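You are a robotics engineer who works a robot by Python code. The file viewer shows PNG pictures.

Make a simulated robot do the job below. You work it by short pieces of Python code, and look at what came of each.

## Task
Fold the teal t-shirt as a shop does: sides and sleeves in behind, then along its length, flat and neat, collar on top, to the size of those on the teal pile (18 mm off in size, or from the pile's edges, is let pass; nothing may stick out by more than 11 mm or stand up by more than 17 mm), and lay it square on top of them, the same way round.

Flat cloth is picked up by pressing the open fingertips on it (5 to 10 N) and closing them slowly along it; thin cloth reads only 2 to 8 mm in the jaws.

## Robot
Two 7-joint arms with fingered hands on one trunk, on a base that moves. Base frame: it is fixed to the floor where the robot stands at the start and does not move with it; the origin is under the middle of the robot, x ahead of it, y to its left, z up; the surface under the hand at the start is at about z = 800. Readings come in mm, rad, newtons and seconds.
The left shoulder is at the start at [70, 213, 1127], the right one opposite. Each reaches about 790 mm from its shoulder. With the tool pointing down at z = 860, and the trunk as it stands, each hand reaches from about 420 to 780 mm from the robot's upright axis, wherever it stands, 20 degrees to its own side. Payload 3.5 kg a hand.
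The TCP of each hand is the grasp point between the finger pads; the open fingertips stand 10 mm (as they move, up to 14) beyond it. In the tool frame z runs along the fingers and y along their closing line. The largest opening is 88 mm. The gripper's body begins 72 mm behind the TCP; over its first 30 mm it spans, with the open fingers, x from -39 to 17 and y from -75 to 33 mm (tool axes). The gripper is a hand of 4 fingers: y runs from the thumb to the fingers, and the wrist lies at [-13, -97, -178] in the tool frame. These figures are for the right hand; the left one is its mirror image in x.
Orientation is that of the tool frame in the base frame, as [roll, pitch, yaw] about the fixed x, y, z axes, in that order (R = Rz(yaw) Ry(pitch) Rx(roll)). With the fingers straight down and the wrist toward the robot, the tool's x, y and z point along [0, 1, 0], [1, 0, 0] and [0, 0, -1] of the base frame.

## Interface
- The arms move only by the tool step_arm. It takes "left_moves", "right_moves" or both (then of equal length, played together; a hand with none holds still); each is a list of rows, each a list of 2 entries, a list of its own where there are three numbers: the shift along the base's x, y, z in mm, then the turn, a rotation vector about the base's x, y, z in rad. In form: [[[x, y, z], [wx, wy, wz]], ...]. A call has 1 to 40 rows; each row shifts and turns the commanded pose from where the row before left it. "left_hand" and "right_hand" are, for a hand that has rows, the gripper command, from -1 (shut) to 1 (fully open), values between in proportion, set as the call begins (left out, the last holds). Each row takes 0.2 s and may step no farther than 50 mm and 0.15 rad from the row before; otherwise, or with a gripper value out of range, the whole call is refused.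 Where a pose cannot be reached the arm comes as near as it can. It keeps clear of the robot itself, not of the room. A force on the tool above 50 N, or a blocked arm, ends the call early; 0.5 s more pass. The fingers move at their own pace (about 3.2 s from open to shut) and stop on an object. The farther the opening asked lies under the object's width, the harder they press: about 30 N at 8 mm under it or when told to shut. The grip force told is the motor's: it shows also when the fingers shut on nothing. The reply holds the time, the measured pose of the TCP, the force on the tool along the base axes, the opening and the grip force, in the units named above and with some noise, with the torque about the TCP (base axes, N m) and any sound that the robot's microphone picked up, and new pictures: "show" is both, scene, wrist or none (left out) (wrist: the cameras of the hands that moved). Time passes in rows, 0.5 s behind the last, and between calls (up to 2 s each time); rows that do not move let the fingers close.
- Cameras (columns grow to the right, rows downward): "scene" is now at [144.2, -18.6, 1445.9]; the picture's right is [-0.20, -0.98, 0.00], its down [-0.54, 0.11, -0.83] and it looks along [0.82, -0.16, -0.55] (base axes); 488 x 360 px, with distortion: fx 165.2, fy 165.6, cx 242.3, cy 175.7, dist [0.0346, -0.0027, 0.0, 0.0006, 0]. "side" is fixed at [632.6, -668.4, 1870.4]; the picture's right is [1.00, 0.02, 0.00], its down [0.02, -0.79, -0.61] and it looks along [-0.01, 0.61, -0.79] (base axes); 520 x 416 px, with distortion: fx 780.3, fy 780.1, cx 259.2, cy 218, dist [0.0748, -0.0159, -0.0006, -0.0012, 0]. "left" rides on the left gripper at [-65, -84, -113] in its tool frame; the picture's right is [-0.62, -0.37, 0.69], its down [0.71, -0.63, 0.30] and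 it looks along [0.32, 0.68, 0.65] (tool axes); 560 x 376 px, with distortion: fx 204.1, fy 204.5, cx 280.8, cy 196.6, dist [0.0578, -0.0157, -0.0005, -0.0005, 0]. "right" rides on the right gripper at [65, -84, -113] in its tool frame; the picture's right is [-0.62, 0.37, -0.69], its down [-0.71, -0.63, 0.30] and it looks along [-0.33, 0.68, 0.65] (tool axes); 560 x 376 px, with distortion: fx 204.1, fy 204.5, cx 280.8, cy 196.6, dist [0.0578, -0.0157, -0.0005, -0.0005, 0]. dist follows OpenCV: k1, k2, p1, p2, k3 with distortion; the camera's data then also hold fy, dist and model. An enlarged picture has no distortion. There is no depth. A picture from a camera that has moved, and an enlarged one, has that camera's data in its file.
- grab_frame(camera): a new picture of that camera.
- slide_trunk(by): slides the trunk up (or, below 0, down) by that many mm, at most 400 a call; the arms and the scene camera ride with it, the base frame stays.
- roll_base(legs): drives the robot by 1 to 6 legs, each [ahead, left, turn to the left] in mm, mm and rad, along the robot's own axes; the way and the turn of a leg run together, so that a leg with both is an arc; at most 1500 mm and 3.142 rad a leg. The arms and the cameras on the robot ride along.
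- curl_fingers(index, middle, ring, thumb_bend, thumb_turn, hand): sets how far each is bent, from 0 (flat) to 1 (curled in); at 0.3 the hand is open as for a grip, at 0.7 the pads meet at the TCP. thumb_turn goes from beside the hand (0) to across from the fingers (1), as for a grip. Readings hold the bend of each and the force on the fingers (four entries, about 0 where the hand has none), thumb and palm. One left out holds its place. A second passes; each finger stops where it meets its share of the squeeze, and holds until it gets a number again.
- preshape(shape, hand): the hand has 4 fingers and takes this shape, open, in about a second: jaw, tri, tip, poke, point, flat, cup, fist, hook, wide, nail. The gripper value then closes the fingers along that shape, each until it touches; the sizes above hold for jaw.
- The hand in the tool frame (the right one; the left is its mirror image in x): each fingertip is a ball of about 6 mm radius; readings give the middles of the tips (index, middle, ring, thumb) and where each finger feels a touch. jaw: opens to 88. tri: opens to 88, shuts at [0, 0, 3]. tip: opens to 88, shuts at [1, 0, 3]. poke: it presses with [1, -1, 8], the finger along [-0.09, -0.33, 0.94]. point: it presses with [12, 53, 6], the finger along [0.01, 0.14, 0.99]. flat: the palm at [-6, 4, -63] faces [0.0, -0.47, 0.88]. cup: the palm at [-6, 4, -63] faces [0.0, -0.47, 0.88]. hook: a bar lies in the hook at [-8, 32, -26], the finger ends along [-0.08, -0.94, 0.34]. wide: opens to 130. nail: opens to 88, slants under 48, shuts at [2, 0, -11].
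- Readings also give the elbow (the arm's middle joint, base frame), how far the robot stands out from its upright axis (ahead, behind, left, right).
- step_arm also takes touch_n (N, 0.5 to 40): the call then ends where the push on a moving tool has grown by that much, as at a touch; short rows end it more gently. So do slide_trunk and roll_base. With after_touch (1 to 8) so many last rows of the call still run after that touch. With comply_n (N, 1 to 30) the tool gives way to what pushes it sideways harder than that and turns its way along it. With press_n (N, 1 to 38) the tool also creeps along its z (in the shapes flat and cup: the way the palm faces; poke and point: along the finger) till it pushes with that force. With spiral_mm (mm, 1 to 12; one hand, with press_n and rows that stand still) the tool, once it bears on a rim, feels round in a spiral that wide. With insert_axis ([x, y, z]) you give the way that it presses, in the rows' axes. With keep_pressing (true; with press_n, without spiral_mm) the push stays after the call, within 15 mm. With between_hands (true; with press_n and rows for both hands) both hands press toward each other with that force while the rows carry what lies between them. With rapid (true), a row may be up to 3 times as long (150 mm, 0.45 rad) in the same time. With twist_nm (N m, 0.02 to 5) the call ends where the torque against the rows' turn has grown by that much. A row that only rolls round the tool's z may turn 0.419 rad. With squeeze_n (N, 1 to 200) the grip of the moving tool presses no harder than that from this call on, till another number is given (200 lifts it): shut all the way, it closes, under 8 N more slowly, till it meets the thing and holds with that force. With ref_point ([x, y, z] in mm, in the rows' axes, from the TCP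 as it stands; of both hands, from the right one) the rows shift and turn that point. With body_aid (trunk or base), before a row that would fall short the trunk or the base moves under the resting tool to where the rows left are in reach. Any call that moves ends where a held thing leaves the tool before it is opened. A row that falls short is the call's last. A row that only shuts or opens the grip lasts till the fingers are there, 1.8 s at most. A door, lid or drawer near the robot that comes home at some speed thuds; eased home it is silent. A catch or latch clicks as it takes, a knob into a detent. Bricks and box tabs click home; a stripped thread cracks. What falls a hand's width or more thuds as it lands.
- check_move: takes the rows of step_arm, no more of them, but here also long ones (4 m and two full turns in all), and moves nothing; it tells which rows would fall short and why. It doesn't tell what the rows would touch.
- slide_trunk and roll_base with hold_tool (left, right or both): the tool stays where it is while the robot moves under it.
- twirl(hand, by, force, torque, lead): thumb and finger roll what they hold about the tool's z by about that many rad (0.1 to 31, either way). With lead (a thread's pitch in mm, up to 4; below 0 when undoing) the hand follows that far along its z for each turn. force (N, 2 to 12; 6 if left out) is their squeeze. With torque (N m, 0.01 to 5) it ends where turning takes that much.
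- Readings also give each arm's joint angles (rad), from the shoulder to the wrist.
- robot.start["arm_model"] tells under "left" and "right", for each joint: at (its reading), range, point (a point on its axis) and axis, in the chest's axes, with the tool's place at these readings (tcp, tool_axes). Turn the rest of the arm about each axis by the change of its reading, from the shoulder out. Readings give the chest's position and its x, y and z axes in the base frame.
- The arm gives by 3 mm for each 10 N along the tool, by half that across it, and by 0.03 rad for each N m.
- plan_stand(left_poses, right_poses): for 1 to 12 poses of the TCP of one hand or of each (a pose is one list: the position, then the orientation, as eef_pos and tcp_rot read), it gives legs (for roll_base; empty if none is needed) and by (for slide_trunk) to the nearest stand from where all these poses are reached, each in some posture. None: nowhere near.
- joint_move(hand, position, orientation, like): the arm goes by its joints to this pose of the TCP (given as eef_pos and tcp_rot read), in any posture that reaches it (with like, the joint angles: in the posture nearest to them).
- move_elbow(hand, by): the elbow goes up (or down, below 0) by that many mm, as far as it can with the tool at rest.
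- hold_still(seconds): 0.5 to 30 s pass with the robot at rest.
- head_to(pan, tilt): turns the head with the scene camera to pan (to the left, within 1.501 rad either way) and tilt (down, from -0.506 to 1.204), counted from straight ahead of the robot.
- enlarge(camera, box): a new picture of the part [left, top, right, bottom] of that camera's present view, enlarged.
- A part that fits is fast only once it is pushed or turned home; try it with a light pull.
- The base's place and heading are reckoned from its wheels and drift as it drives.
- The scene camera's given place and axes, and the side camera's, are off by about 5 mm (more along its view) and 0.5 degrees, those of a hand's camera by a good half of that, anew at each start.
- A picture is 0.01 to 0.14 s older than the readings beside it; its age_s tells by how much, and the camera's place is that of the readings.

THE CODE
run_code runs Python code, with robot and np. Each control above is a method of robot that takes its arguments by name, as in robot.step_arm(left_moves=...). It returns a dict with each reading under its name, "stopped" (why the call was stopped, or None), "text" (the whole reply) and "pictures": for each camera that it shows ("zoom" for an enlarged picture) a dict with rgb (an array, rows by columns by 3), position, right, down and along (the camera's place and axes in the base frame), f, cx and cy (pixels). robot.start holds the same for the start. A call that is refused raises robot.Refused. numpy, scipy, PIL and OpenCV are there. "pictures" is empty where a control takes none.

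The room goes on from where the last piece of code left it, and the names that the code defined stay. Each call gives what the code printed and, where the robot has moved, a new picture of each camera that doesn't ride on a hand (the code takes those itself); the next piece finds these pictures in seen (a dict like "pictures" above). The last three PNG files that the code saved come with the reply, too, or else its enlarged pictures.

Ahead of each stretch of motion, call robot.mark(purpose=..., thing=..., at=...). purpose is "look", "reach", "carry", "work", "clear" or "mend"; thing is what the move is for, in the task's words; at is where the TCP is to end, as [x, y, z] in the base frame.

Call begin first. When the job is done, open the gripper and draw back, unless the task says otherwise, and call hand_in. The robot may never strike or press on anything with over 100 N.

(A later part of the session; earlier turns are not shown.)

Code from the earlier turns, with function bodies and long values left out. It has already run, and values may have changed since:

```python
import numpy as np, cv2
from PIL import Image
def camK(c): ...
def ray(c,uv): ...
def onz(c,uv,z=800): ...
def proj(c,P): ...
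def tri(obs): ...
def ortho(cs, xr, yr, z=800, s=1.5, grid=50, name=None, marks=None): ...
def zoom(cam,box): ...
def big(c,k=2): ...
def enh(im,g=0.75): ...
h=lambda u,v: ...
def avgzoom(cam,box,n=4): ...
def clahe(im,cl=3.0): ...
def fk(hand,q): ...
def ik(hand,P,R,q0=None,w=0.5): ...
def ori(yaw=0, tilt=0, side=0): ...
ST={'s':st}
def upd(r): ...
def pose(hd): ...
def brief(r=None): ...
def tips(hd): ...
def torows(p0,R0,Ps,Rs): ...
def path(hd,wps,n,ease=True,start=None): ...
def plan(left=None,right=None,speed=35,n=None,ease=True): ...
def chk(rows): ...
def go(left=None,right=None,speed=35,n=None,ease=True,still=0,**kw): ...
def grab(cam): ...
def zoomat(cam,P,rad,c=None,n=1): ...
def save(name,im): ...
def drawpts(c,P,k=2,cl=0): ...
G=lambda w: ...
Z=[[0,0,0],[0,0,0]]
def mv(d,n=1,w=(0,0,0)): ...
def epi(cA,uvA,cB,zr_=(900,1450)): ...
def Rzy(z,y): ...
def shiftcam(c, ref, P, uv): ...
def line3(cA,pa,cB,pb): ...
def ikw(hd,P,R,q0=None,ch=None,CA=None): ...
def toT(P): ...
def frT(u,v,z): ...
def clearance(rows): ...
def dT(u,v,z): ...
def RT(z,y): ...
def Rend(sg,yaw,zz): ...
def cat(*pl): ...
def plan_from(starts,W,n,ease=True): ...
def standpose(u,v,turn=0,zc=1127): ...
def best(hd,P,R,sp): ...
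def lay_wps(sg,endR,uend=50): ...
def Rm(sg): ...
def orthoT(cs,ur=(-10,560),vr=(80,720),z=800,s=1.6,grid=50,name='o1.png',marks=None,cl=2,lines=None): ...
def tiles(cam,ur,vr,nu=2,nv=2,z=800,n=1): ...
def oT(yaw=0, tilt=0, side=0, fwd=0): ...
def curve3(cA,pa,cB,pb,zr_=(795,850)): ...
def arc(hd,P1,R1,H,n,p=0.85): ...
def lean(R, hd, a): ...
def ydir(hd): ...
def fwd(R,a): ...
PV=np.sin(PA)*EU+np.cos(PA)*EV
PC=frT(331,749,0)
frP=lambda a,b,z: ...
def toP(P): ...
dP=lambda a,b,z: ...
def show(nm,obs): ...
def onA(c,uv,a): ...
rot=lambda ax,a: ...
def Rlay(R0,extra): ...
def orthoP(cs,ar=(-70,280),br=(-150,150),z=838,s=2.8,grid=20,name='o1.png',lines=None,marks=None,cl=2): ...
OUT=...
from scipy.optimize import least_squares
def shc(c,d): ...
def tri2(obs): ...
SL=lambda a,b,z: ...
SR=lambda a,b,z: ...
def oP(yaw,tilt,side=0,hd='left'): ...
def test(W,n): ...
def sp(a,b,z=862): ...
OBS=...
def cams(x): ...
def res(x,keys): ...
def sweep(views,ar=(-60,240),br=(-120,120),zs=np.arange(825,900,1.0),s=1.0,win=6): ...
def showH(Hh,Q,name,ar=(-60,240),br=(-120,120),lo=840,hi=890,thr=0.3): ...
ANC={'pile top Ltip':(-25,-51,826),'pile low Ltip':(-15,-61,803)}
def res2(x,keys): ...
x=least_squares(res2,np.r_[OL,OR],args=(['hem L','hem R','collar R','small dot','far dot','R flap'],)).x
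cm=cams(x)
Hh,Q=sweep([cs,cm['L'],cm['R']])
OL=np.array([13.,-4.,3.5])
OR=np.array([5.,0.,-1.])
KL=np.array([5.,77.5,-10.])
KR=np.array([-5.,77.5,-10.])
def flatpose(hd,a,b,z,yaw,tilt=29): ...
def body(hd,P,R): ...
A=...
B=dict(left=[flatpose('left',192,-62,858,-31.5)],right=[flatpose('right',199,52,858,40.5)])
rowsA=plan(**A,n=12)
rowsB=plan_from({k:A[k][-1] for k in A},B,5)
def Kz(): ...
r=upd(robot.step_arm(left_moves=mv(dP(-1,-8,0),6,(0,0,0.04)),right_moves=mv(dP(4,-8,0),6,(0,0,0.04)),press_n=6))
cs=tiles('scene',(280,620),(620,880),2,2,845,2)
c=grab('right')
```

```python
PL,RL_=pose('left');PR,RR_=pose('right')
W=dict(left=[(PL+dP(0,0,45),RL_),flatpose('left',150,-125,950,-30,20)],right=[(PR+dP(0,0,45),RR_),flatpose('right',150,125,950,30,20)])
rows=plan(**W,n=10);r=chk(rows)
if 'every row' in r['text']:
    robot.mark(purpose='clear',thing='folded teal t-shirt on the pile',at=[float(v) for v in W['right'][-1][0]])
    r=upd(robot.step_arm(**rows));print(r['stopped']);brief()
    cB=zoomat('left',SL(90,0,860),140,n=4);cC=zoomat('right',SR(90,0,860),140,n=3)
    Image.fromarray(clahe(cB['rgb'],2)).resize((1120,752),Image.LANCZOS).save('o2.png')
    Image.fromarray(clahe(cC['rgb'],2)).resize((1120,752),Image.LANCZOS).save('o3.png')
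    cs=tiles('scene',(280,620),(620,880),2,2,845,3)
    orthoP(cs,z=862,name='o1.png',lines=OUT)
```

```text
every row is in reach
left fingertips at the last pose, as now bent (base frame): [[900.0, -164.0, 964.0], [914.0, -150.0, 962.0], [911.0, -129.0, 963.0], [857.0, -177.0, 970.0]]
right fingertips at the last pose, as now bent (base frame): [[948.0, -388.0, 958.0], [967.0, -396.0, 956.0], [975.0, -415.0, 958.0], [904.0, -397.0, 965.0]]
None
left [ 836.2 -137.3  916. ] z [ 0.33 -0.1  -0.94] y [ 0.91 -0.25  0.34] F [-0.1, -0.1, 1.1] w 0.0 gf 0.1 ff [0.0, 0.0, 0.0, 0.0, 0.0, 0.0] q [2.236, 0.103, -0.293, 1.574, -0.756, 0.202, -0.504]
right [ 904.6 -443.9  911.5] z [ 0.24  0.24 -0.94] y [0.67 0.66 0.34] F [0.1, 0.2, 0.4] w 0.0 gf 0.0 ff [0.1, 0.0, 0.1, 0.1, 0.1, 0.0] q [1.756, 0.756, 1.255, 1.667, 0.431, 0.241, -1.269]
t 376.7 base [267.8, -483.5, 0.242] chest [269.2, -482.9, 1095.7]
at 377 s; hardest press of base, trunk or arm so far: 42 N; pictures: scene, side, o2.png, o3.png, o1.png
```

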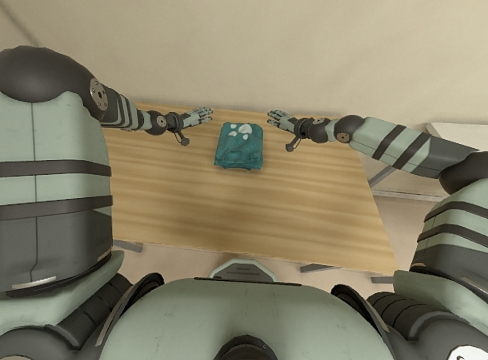

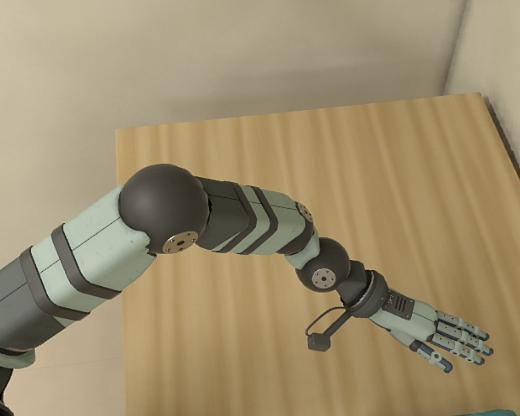

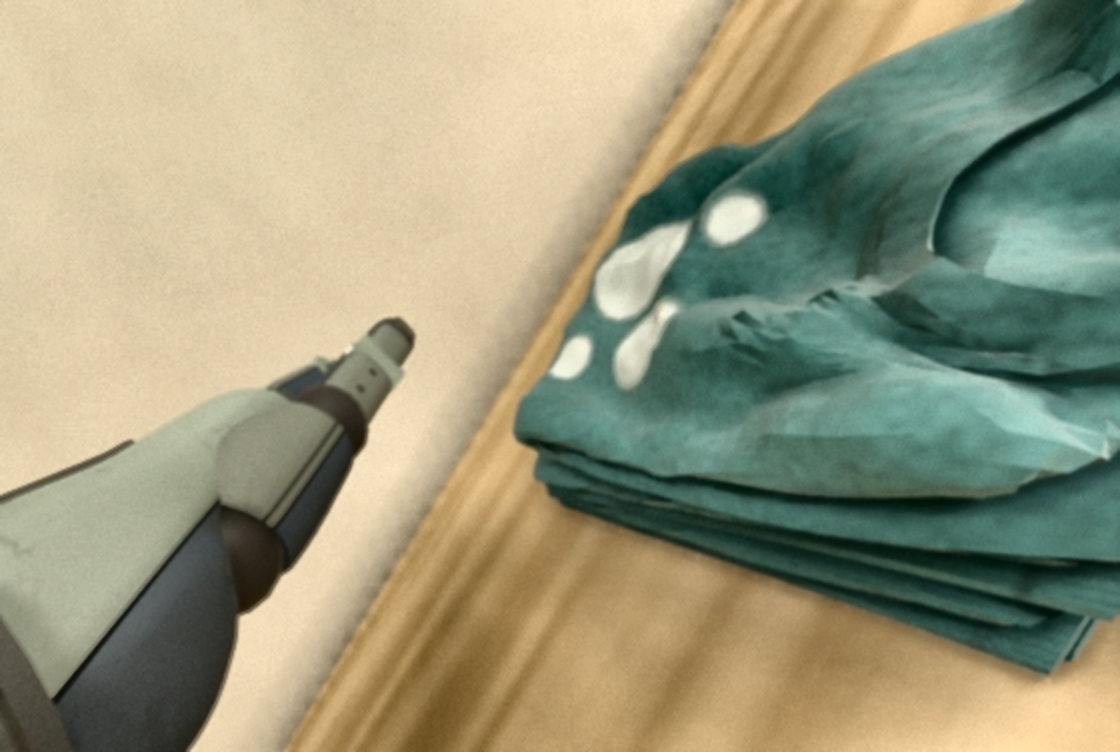

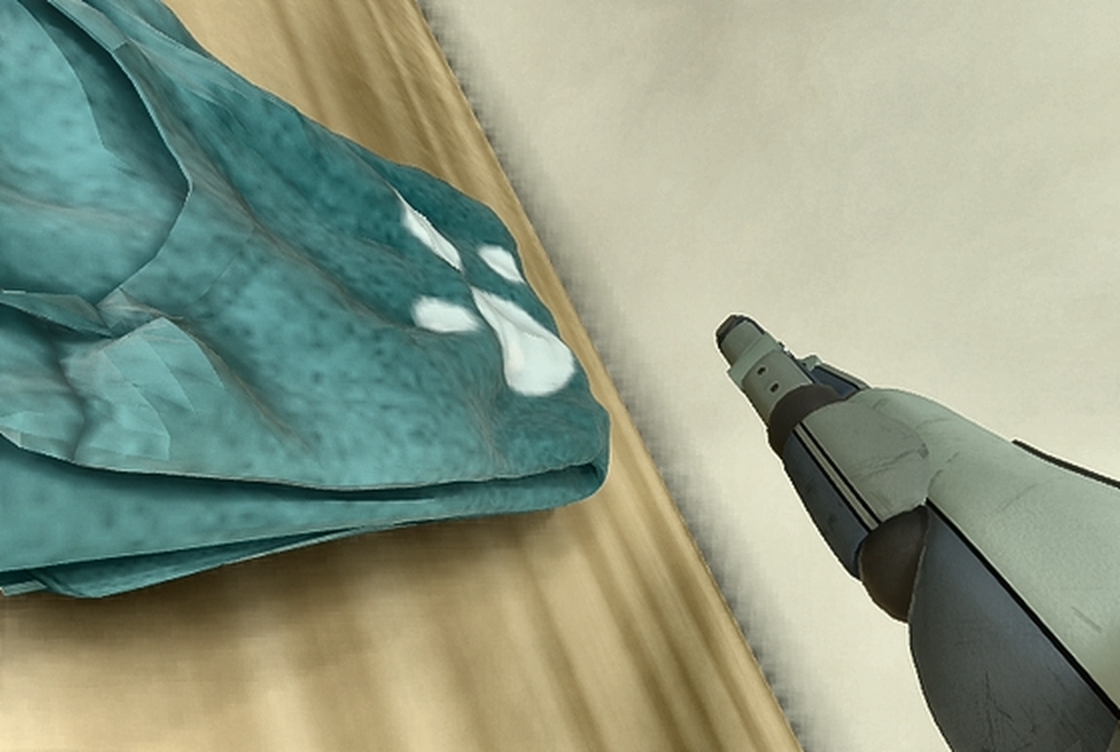

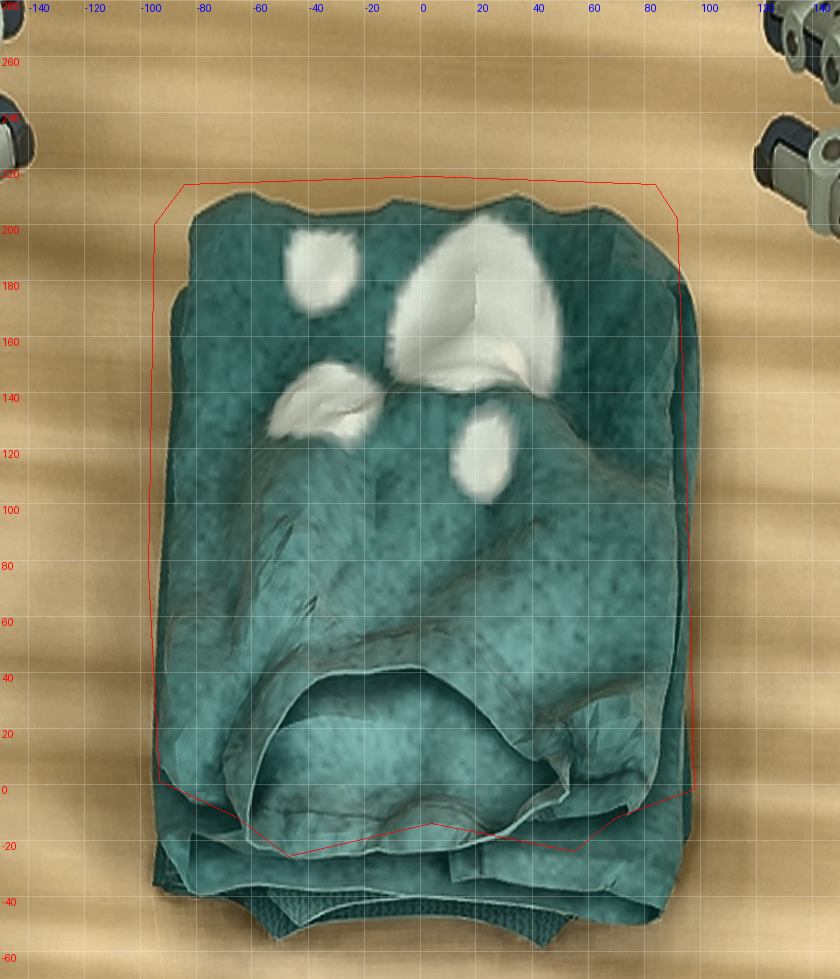

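```python
cS0=cs[0]
OBS={
'small dot':dict(S=sp(117,22),L=h(735,219),R=h(446,315)),
'far dot':dict(S=sp(183,-35),L=h(572,358),R=h(501,264)),
'neck':dict(S=sp(41.5,1),L=h(932,248),R=h(190,186)),
'pile low hem L':dict(S=sp(-36,-95),L=h(1050,673)),
}
ANC={'pile low hem L':toP(onz(cS0,sp(-36,-95),801))}
print(ANC)
x=least_squares(res2,np.r_[OL,OR],args=(['small dot','far dot'],)).x;print(x.round(1));cm=cams(x)
for k,v in OBS.items():
    X,e=tri2([(cm[n],p) for n,p in v.items()]);print(k,toP(X).round(),[round(float(np.linalg.norm(q)),1) for q in e])
Hh,Q=sweep([cs,cm['L'],cm['R']]);showH(Hh,Q,'o1.png',thr=0.25)
```

```text
{'pile low hem L': array([   8.07425218, -110.13554283,  801.        ])}
[10.1 -4.6  6.   5.9 -2.6 -2. ]
small dot [111.  22. 868.] [0.1, 0.6, 0.5]
far dot [180. -35. 865.] [0.3, 0.6, 0.5]
neck [ 40.  -7. 859.] [8.1, 6.1, 5.2]
pile low hem L [   8. -110.  801.] [0.0, 0.0]
at 377 s; hardest press of base, trunk or arm so far: 42 N; pictures: o1.png
```

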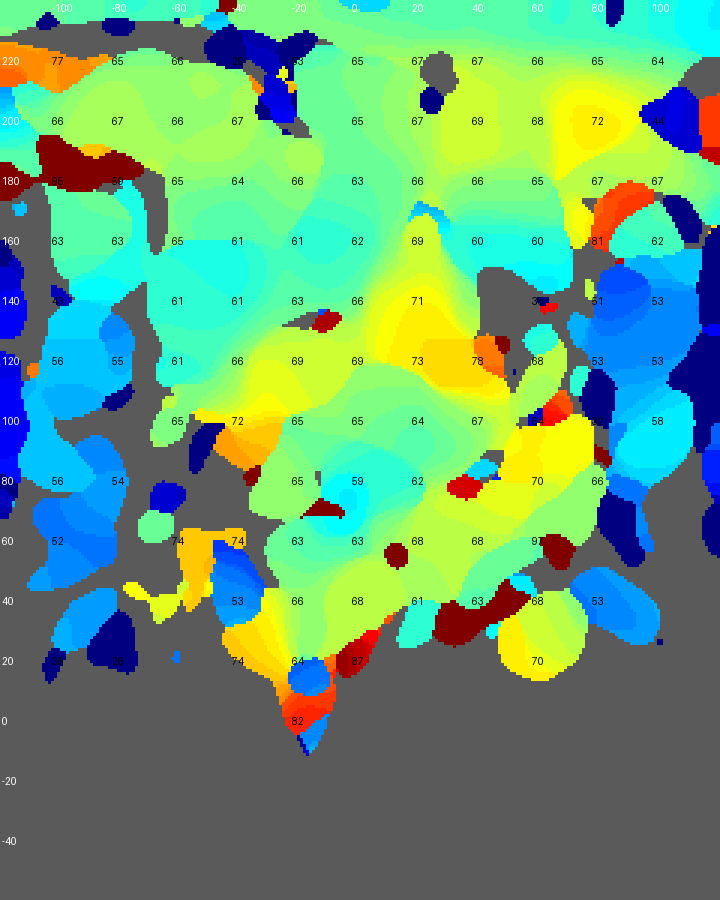

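```python
OL=np.array([12.,-4.,3.5]);OR=np.array([5.,-1.,-1.])
def both(aL,bL,aR,bR,z,yaw): return dict(left=flatpose('left',aL,bL,z,-yaw),right=flatpose('right',aR,bR,z,yaw))
def seg(st,ps,n): return plan_from(st,{k:[p[k] for p in ps] for k in st},n)
def still(n): return {'left_moves':[Z]*n,'right_moves':[Z]*n}
st={k:pose(k) for k in ('left','right')}
p2u=both(134,-27,136,27,892,52);p2d=both(128,-28,130,28,849,52);p2o=both(126,-28,128,28,886,52)
p3u=both(76,-27,78,27,892,56);p3d=both(68,-29,70,29,849,56);p3o=both(66,-29,68,29,890,56)
s2=cat(seg(st,[p2u,p2d],13),still(5))
s3=cat(seg(p2d,[p2o,p3u,p3d],12),still(5))
for nm,p in (('2',p2d),('3',p3d)): print(nm,body('left',*p['left']),body('right',*p['right']))
r=chk(cat(s2,s3));clearance(cat(s2,s3))
if 'every row' in r['text']:
    robot.mark(purpose='work',thing='folded teal t-shirt on the pile (pat it flat)',at=[float(v) for v in p3d['right'][0]])
    r=upd(robot.step_arm(**s2));print(r['stopped']);brief();print(Kz())
    cs=tiles('scene',(280,620),(620,880),2,2,845,2);orthoP(cs,z=858,name='o1.png',lines=OUT)
    if not r['stopped']:
        r=upd(robot.step_arm(**s3));print(r['stopped']);brief();print(Kz())
        cs=tiles('scene',(280,620),(620,880),2,2,845,2);orthoP(cs,z=858,name='o2.png',lines=OUT)
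        c=zoomat('scene',frP(10,0,860),80,n=3);Image.fromarray(clahe(c['rgb'],2)).resize((976,720),Image.LANCZOS).save('o3.png')
```

```text
2 {'cam': [-45.0, -136.0, 861.0], 'palm': [73.0, -100.0, 860.0], 'thumb': [68.0, -35.0, 858.0], 'wrist': [-10.0, -217.0, 911.0]} {'cam': [-43.0, 136.0, 861.0], 'palm': [75.0, 100.0, 860.0], 'thumb': [70.0, 35.0, 858.0], 'wrist': [-8.0, 217.0, 911.0]}
3 {'cam': [-97.0, -148.0, 861.0], 'palm': [19.0, -104.0, 860.0], 'thumb': [9.0, -40.0, 858.0], 'wrist': [-56.0, -228.0, 911.0]} {'cam': [-95.0, 148.0, 861.0], 'palm': [21.0, 104.0, 860.0], 'thumb': [11.0, 40.0, 858.0], 'wrist': [-54.0, 228.0, 911.0]}
every row is in reach
left fingertips at the last pose, as now bent (base frame): [[835.0, -276.0, 864.0], [854.0, -268.0, 863.0], [861.0, -248.0, 864.0], [790.0, -267.0, 863.0]]
right fingertips at the last pose, as now bent (base frame): [[843.0, -323.0, 859.0], [864.0, -322.0, 858.0], [879.0, -335.0, 859.0], [807.0, -351.0, 858.0]]
left min elbow/wrist v 510 (wall touch at -157) min z 915 end q [ 1.81  0.17 -0.22  1.38 -1.18  0.2  -0.99] err 0.0
right min elbow/wrist v 958 (wall touch at -157) min z 910 end q [ 1.43  0.69  1.16  1.57 -0.07 -0.05 -1.71] err 0.0
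None
left [ 852.2 -216.9  806.9] z [ 0.38 -0.3  -0.88] y [ 0.69 -0.54  0.48] F [0.9, -0.5, 2.6] w 0.0 gf 0.0 ff [0.0, 0.1, 0.0, 0.1, 0.0, 0.1] q [1.752, 0.164, -0.159, 1.141, -1.054, 0.169, -0.789]
right [ 885.1 -365.7  801.7] z [ 0.2   0.44 -0.88] y [0.36 0.8  0.48] F [-0.1, 0.4, 1.7] w 0.0 gf 0.0 ff [0.0, 0.1, 0.1, 0.0, 0.0, 0.0] q [1.424, 0.559, 1.18, 1.342, -0.063, -0.082, -1.634]
t 380.8 base [267.8, -483.5, 0.242] chest [269.3, -482.7, 1095.2]
[[127.7, -28.1, 849.4], [130.7, 27.9, 848.9]]
None
left [ 796.5 -227.   806.9] z [ 0.36 -0.32 -0.88] y [ 0.65 -0.59  0.48] F [0.8, -0.2, 2.3] w 0.0 gf 0.0 ff [0.0, 0.0, 0.0, 0.1, 0.0, 0.0] q [1.829, 0.173, -0.225, 1.407, -1.182, 0.199, -1.002]
right [ 830.7 -383.5  801.6] z [ 0.17  0.45 -0.88] y [0.3  0.82 0.48] F [0.2, -0.2, 1.6] w 0.0 gf 0.1 ff [0.0, 0.0, 0.0, 0.0, 0.1, 0.1] q [1.421, 0.695, 1.18, 1.588, -0.059, -0.028, -1.723]
t 385.9 base [267.8, -483.5, 0.242] chest [269.1, -482.9, 1095.5]
[[68.0, -29.1, 849.3], [70.4, 29.1, 848.8]]
at 390 s; hardest press of base, trunk or arm so far: 42 N; pictures: scene, side, o1.png, o2.png, o3.png
```

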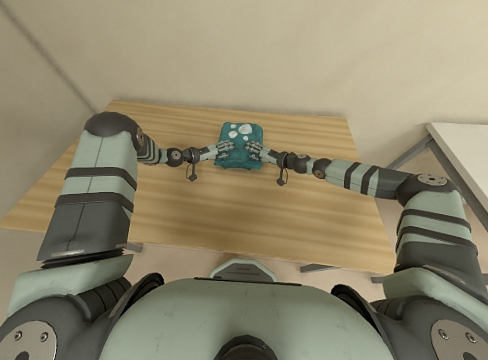

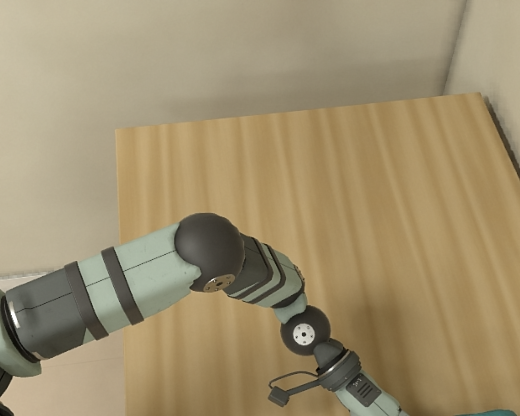

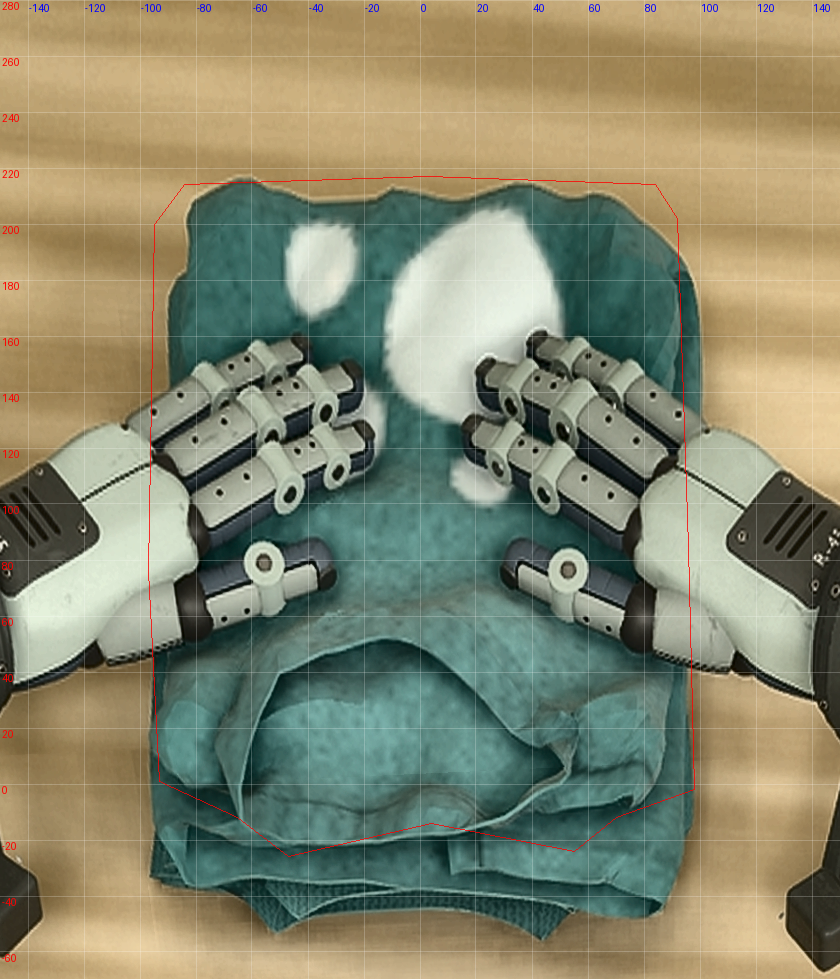

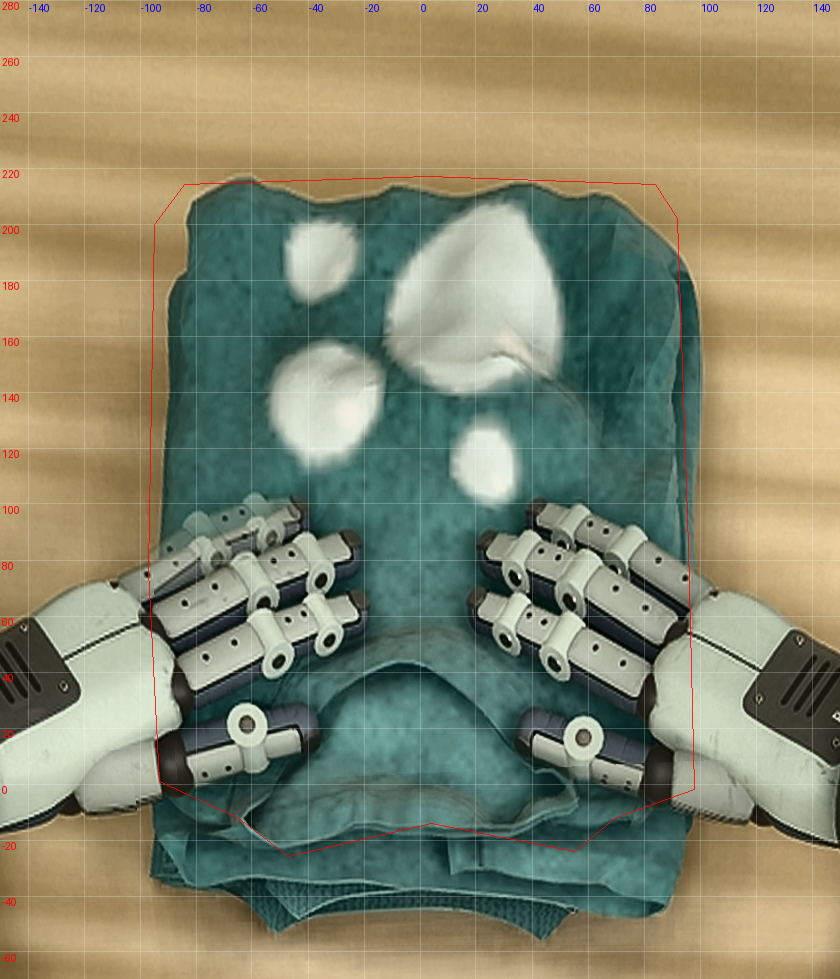

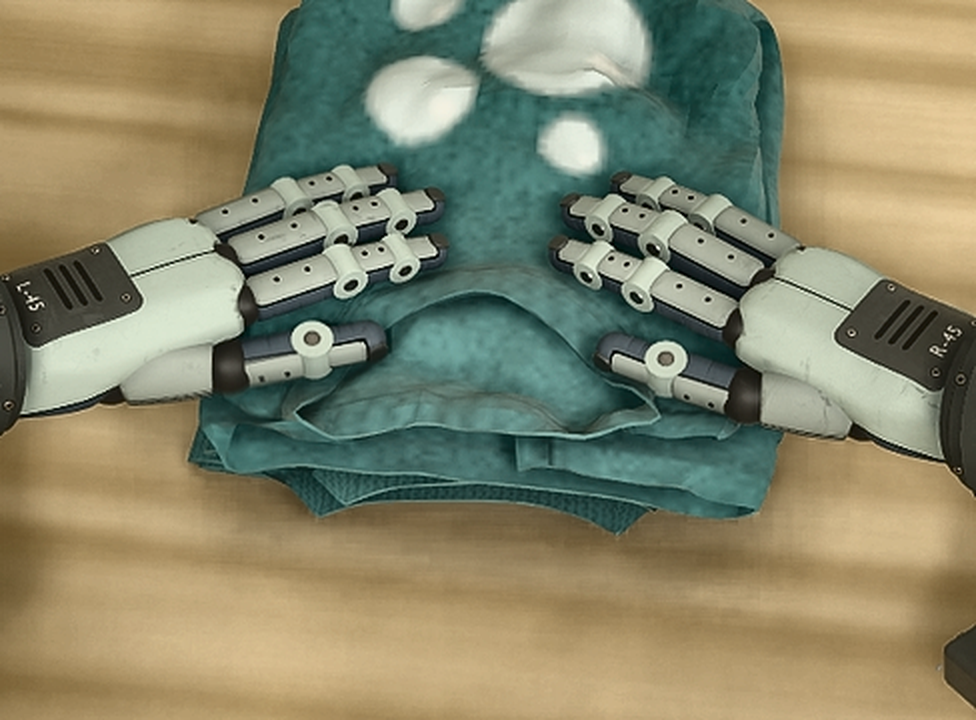

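```python
st={k:pose(k) for k in ('left','right')}
p3e=both(59,-29,56,30,849,56);p3o=both(54,-29,52,30,884,56)
p4u=both(18,-28,16,28,884,60);p4d=both(8,-30,6,30,850,60)
s4=seg(st,[p3e],4);s5=cat(seg(p3e,[p3o,p4u,p4d],10),still(5))
print(body('left',*p4d['left']),body('right',*p4d['right']))
up=dict(left=(p4d['left'][0]+dP(0,0,45),p4d['left'][1]),right=(p4d['right'][0]+dP(0,0,45),p4d['right'][1]))
out=dict(left=flatpose('left',45,-115,965,-26,14),right=flatpose('right',45,115,965,26,14))
s6=seg(p4d,[up,out],11)
r=chk(cat(s4,s5,s6));clearance(cat(s4,s5,s6))
if 'every row' in r['text']:
    r=upd(robot.step_arm(**cat(s4,s5)));print(r['stopped']);brief();print(Kz())
    if not r['stopped']:
        robot.mark(purpose='clear',thing='folded teal t-shirt on the pile',at=[float(v) for v in out['right'][0]])
        r=upd(robot.step_arm(**s6));print(r['stopped']);brief()
        cB=zoomat('left',SL(70,0,860),140,n=4);cC=zoomat('right',SR(70,0,860),140,n=3)
        Image.fromarray(clahe(cB['rgb'],2)).resize((1120,752),Image.LANCZOS).save('o2.png')
        Image.fromarray(clahe(cC['rgb'],2)).resize((1120,752),Image.LANCZOS).save('o3.png')
        cs=tiles('scene',(280,620),(620,880),2,2,845,3)
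        orthoP(cs,z=858,name='o1.png',lines=OUT)
```

```text
{'cam': [-148.0, -161.0, 862.0], 'palm': [-36.0, -108.0, 861.0], 'thumb': [-50.0, -45.0, 859.0], 'wrist': [-102.0, -237.0, 912.0]} {'cam': [-150.0, 161.0, 862.0], 'palm': [-38.0, 108.0, 861.0], 'thumb': [-52.0, 45.0, 859.0], 'wrist': [-104.0, 237.0, 912.0]}
every row is in reach
left fingertips at the last pose, as now bent (base frame): [[801.0, -203.0, 980.0], [814.0, -186.0, 978.0], [810.0, -167.0, 979.0], [759.0, -220.0, 990.0]]
right fingertips at the last pose, as now bent (base frame): [[845.0, -404.0, 975.0], [864.0, -412.0, 973.0], [870.0, -432.0, 975.0], [806.0, -413.0, 986.0]]
left min elbow/wrist v 517 (wall touch at -157) min z 915 end q [ 2.5  -0.14 -0.45  2.08 -0.86  0.31 -0.51] err 0.0
right min elbow/wrist v 972 (wall touch at -157) min z 910 end q [ 1.97  0.82  1.23  2.11  0.77  0.43 -0.84] err 0.0
None
left [ 740.6 -238.1  806.9] z [ 0.34 -0.35 -0.88] y [ 0.61 -0.63  0.48] F [0.1, -0.4, 1.3] w 0.0 gf 0.1 ff [0.0, 0.0, 0.0, 0.0, 0.1, 0.0] q [1.887, 0.262, -0.19, 1.648, -1.206, 0.127, -1.264]
right [ 773.2 -402.3  802.4] z [ 0.13  0.46 -0.88] y [0.24 0.84 0.48] F [0.0, -0.2, 0.4] w 80.6 gf 0.1 ff [0.0, 0.1, 0.0, 0.0, 0.0, 0.0] q [1.447, 0.81, 1.112, 1.806, -0.089, 0.0, -1.796]
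t 394.4 base [267.8, -483.5, 0.242] chest [268.9, -482.9, 1096.1]
[[7.5, -29.6, 849.6], [6.1, 30.3, 849.5]]
None
left [ 731.1 -178.3  940.7] z [ 0.24 -0.05 -0.97] y [ 0.95 -0.2   0.24] F [0.0, -0.1, 0.6] w 0.0 gf 0.0 ff [0.0, 0.1, 0.1, 0.0, 0.0, 0.0] q [2.555, -0.026, -0.339, 2.103, -0.721, 0.283, -0.565]
right [ 795.2 -459.   935.9] z [ 0.18  0.16 -0.97] y [0.74 0.63 0.24] F [0.2, 0.1, 0.1] w 80.6 gf 0.1 ff [0.0, 0.1, 0.0, 0.0, 0.0, 0.0] q [1.957, 0.827, 1.258, 2.119, 0.778, 0.429, -0.85]
t 397.1 base [267.7, -483.5, 0.242] chest [268.4, -483.3, 1096.0]
at 397 s; hardest press of base, trunk or arm so far: 42 N; pictures: scene, side, o2.png, o3.png, o1.png
```

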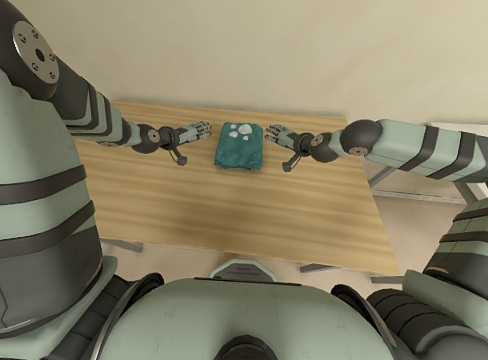

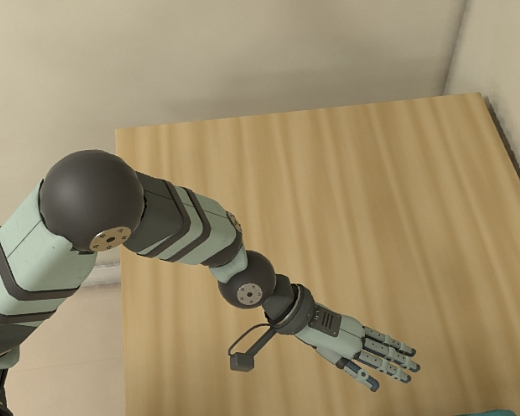

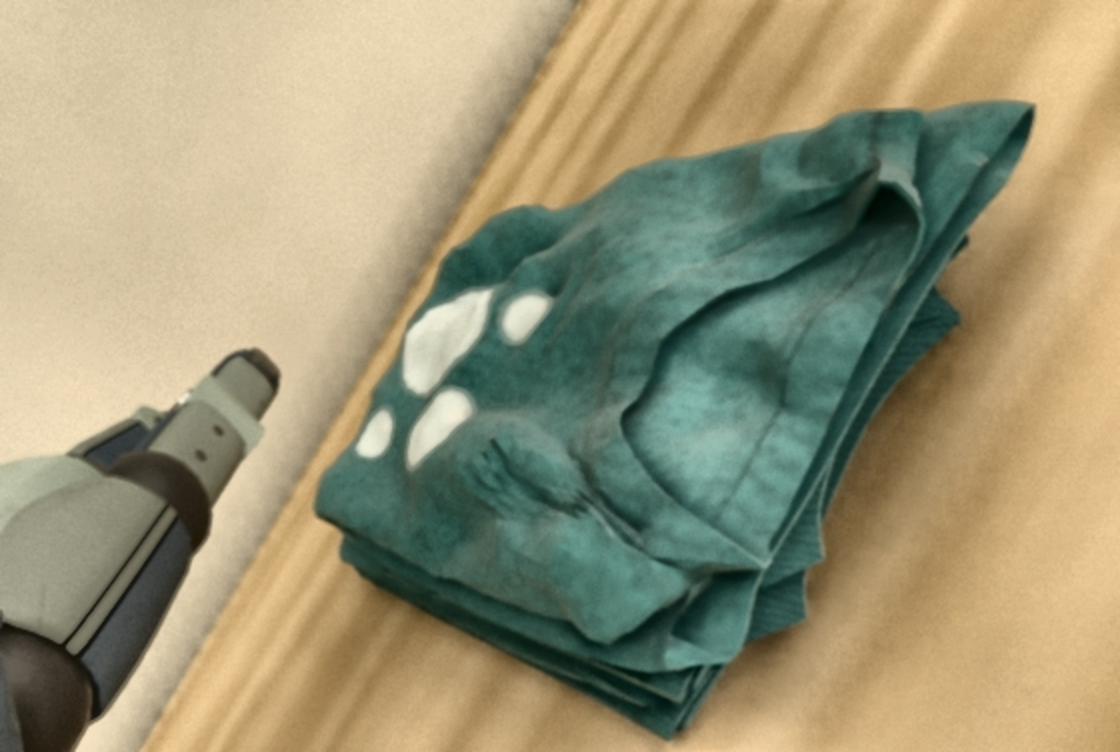

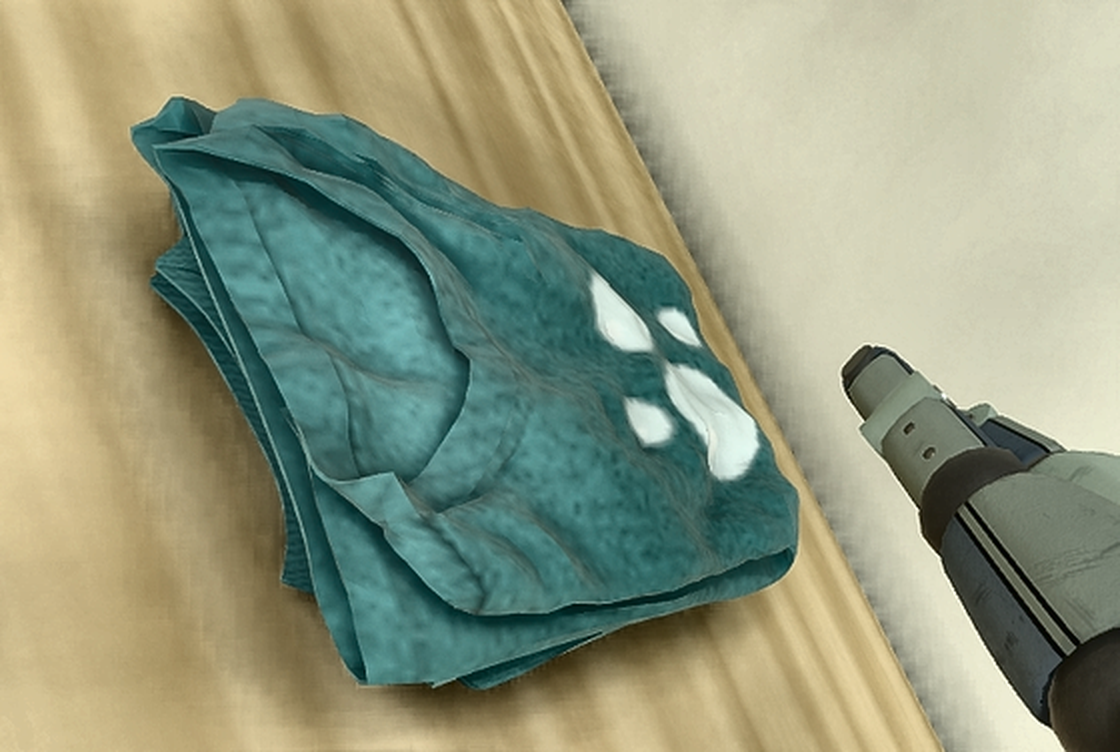

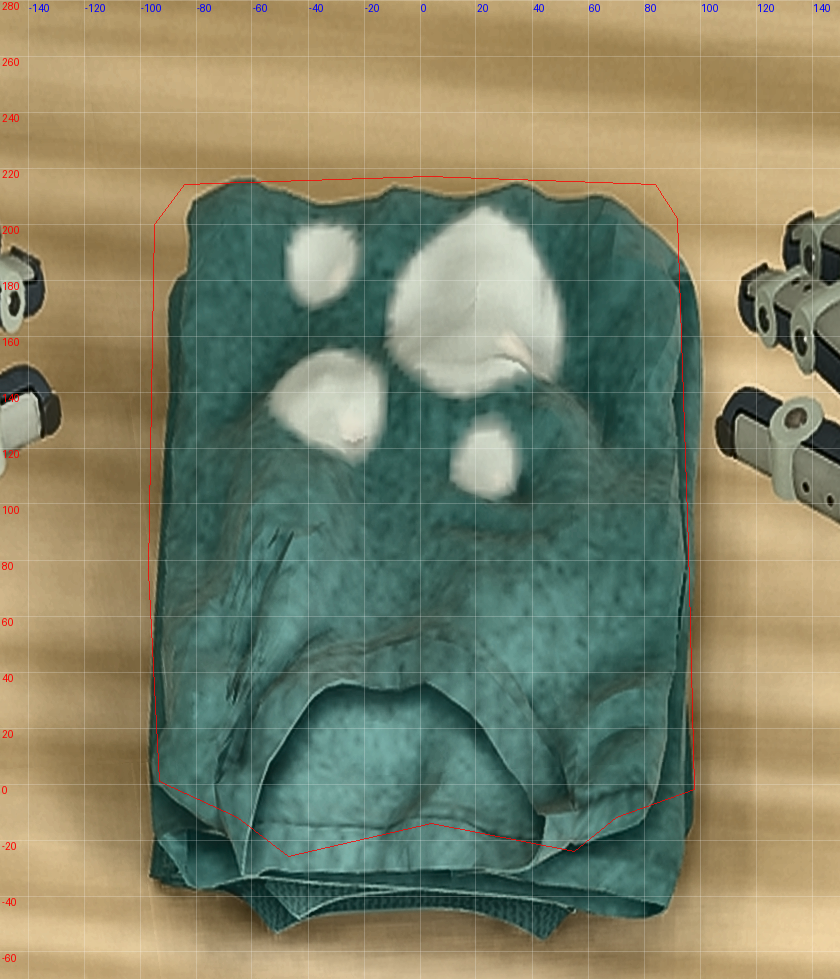

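```python
cS0=cs[0]
s8=lambda a,b: sp(a,b,858)
OBS={
'small dot':dict(S=s8(116,23),L=h(526,319),R=h(649,421)),
'far dot':dict(S=s8(186,-35),L=h(375,433),R=h(679,326)),
'hem R':dict(S=s8(-46,87),L=h(1033,104),R=h(361,684)),
'hem L':dict(S=s8(-37,-81),L=h(729,660),R=h(132,129)),
'collar L':dict(S=s8(-34,-62),L=h(767,565),R=h(156,147)),
'collar R kink':dict(S=s8(-11,44),L=h(879,178),R=h(393,473)),
'shoulder L':dict(S=s8(-1,-95),L=h(603,642)),
'shoulder R':dict(S=s8(-10,80),L=h(920,113),R=h(478,612)),
'pile low hem L':dict(S=s8(-33,-96),L=h(672,740)),
'pile top Ltip':dict(S=s8(-47,-43),L=h(822,561),R=h(156,263)),
'pile low Ltip':dict(S=s8(-53,-51),L=h(806,618),R=h(150,284)),
'pile low Rtip':dict(S=s8(-55,44),L=h(958,321),R=h(282,581)),
}
ANC={'pile low hem L':(8,-110,801),'pile top Ltip':(-25,-51,826),'pile low Ltip':(-15,-61,803),'pile low Rtip':(-20,46,806)}
x=least_squares(res2,np.r_[OL,OR],args=(['small dot','far dot','hem R','hem L','collar L'],)).x;print(x.round(1));cm=cams(x)
for k,v in OBS.items():
    X,e=tri2([(cm[n],p) for n,p in v.items()]);print(k,toP(X).round(),[round(float(np.linalg.norm(q)),1) for q in e])
Hh,Q=sweep([cs,cm['L'],cm['R']]);showH(Hh,Q,'o1.png',thr=0.25)
m=(Q>0.35);m[:35]=False;m[255:]=False;m[:,:40]=False;m[:,205:]=False
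print(np.percentile(Hh[m],[5,25,50,75,95,99]))
c=zoomat('side',frP(120,-90,850),120,n=3);Image.fromarray(clahe(c['rgb'],2)).resize((1040,832),Image.LANCZOS).save('o2.png')
```

```text
[10.2 -3.1  5.1  1.7 -0.1 -0. ]
small dot [110.  24. 864.] [0.6, 0.2, 0.6]
far dot [179. -34. 865.] [0.7, 2.1, 1.4]
hem R [-31.  90. 838.] [1.0, 0.8, 0.5]
hem L [-22. -87. 838.] [1.3, 0.8, 0.7]
collar L [-30. -64. 853.] [1.2, 0.9, 1.5]
collar R kink [-19.  45. 868.] [0.9, 1.0, 1.0]
shoulder L [  5. -97. 852.] [1.0, 1.0]
shoulder R [ -7.  83. 855.] [2.4, 3.7, 4.3]
pile low hem L [   8. -110.  801.] [0.2, 0.2]
pile top Ltip [-25. -49. 826.] [1.4, 1.1, 0.7]
pile low Ltip [-17. -60. 805.] [0.4, 0.3, 0.3]
pile low Rtip [-19.  45. 805.] [0.1, 0.2, 0.3]
[853. 862. 864. 869. 874. 899.]
at 397 s; hardest press of base, trunk or arm so far: 42 N; pictures: o1.png, o2.png
```

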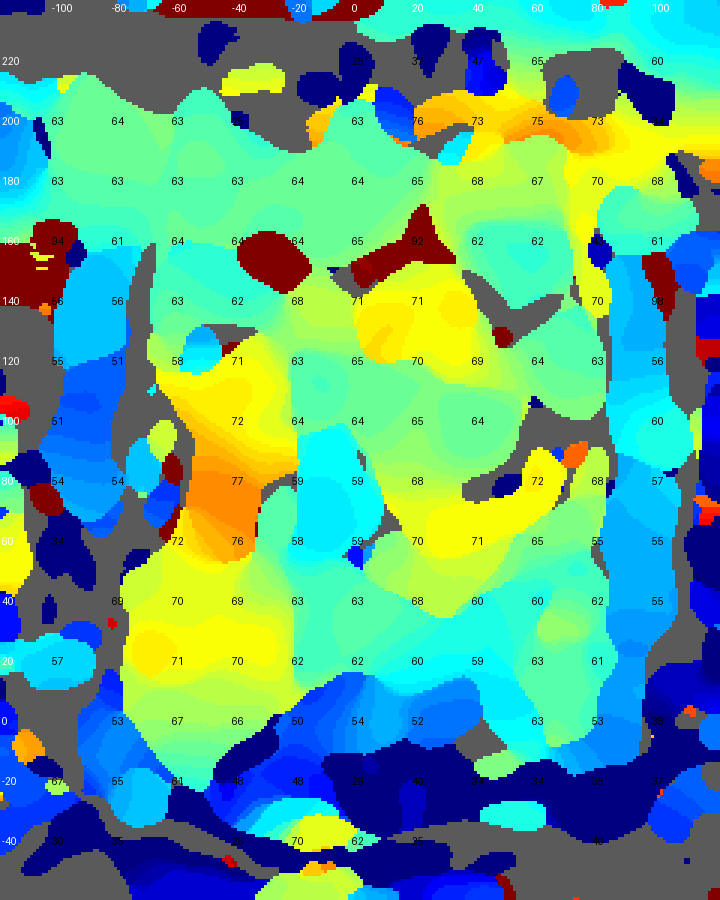

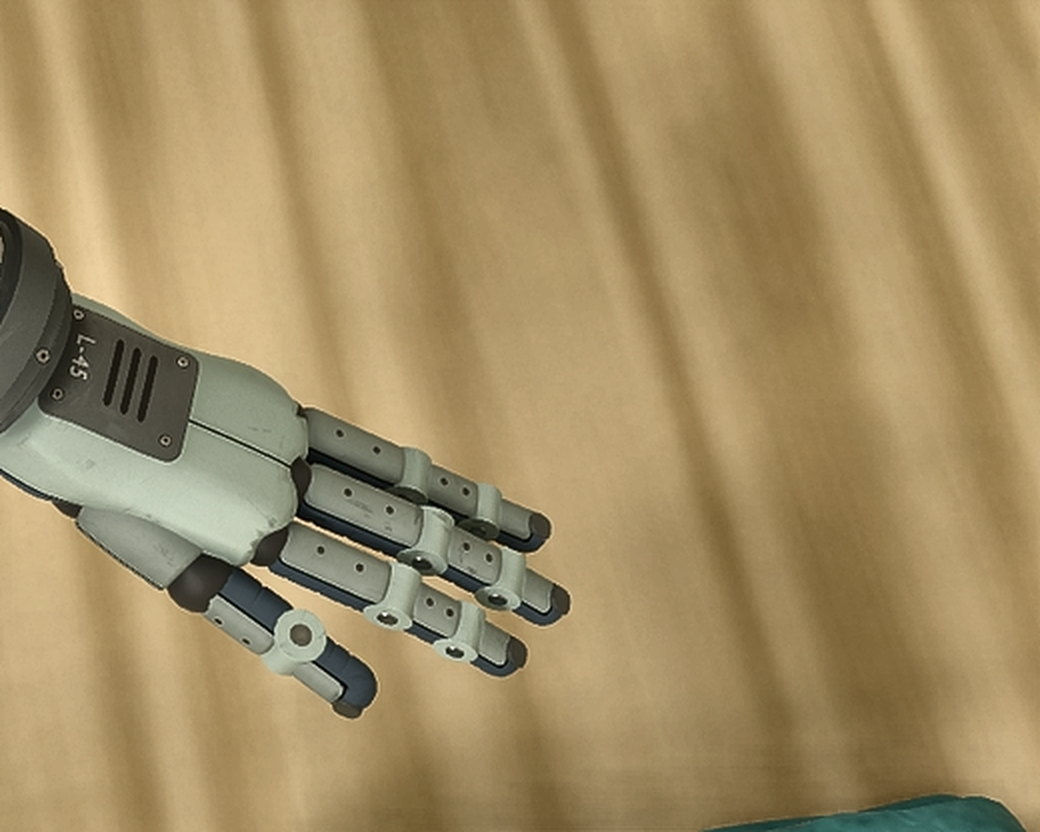

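```python
def onB(c,uv,b):
    p,v=ray(c,uv);v=v[0];t=(b-(p-PC)@PV)/(v@PV);return toP(p+t*v).round()
for px in ((345,115),(400,150),(440,180),(500,210),(525,209),(565,226),(610,233),(665,256)):
    print(px,[onB(cm['R'],h(*px),b).tolist() for b in (-45,-60,-75)])
for px in ((850,113),(780,137),(660,160),(630,170),(575,207),(525,205),(480,225),(445,257)):
    print('L',px,[onB(cm['L'],h(*px),b).tolist() for b in (55,70,85)])
cZ=zoomat('left',SL(80,-45,868),55,n=5);Image.fromarray(clahe(cZ['rgb'],2)).resize((1120,752),Image.LANCZOS).save('o1.png')
cZ=zoomat('right',SR(80,-45,868),60,n=3);Image.fromarray(clahe(cZ['rgb'],2)).resize((1120,752),Image.LANCZOS).save('o2.png')
cZ=zoomat('right',SR(150,85,855),60,n=3);Image.fromarray(clahe(cZ['rgb'],2)).resize((1120,752),Image.LANCZOS).save('o3.png')
for yaw,fw in ((60,8),(60,14),(70,14),(70,20),(80,20)):
    R=rot(PV,fw)@oP(yaw,0,0,'right');print(yaw,fw,ikw('right',SR(180,85,855),R)[:2])
```

```text
(345, 115) [[-7.0, -45.0, 899.0], [5.0, -60.0, 888.0], [17.0, -75.0, 877.0]]
(400, 150) [[11.0, -45.0, 895.0], [25.0, -60.0, 884.0], [38.0, -75.0, 873.0]]
(440, 180) [[28.0, -45.0, 890.0], [43.0, -60.0, 878.0], [57.0, -75.0, 867.0]]
(500, 210) [[54.0, -45.0, 886.0], [71.0, -60.0, 875.0], [88.0, -75.0, 863.0]]
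(525, 209) [[62.0, -45.0, 890.0], [80.0, -60.0, 879.0], [97.0, -75.0, 867.0]]
(565, 226) [[83.0, -45.0, 889.0], [102.0, -60.0, 878.0], [122.0, -75.0, 866.0]]
(610, 233) [[105.0, -45.0, 893.0], [126.0, -60.0, 882.0], [147.0, -75.0, 871.0]]
(665, 256) [[143.0, -45.0, 892.0], [168.0, -60.0, 881.0], [192.0, -75.0, 869.0]]
L (850, 113) [[-14.0, 55.0, 883.0], [-4.0, 70.0, 871.0], [7.0, 85.0, 860.0]]
L (780, 137) [[5.0, 55.0, 883.0], [17.0, 70.0, 872.0], [29.0, 85.0, 860.0]]
L (660, 160) [[41.0, 55.0, 890.0], [56.0, 70.0, 880.0], [71.0, 85.0, 869.0]]
L (630, 170) [[53.0, 55.0, 891.0], [69.0, 70.0, 880.0], [85.0, 85.0, 870.0]]
L (575, 207) [[84.0, 55.0, 885.0], [102.0, 70.0, 873.0], [121.0, 85.0, 862.0]]
L (525, 205) [[104.0, 55.0, 894.0], [124.0, 70.0, 883.0], [144.0, 85.0, 873.0]]
L (480, 225) [[134.0, 55.0, 893.0], [156.0, 70.0, 882.0], [179.0, 85.0, 872.0]]
L (445, 257) [[171.0, 55.0, 883.0], [197.0, 70.0, 872.0], [222.0, 85.0, 861.0]]
60 8 (array([ 1.53, -0.08,  0.59,  0.2 ,  0.  , -0.87, -1.18]), np.float64(7.3))
60 14 (array([ 1.63,  0.03,  0.79,  0.5 ,  0.17, -0.61, -1.45]), np.float64(0.0))
70 14 (array([ 1.52, -0.06,  0.65,  0.2 ,  0.  , -0.89, -1.42]), np.float64(5.6))
70 20 (array([ 1.63,  0.06,  0.81,  0.54,  0.13, -0.62, -1.64]), np.float64(0.0))
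80 20 (array([ 1.52, -0.06,  0.69,  0.2 ,  0.  , -0.91, -1.65]), np.float64(4.5))
at 397 s; hardest press of base, trunk or arm so far: 42 N; pictures: o1.png, o2.png, o3.png
```

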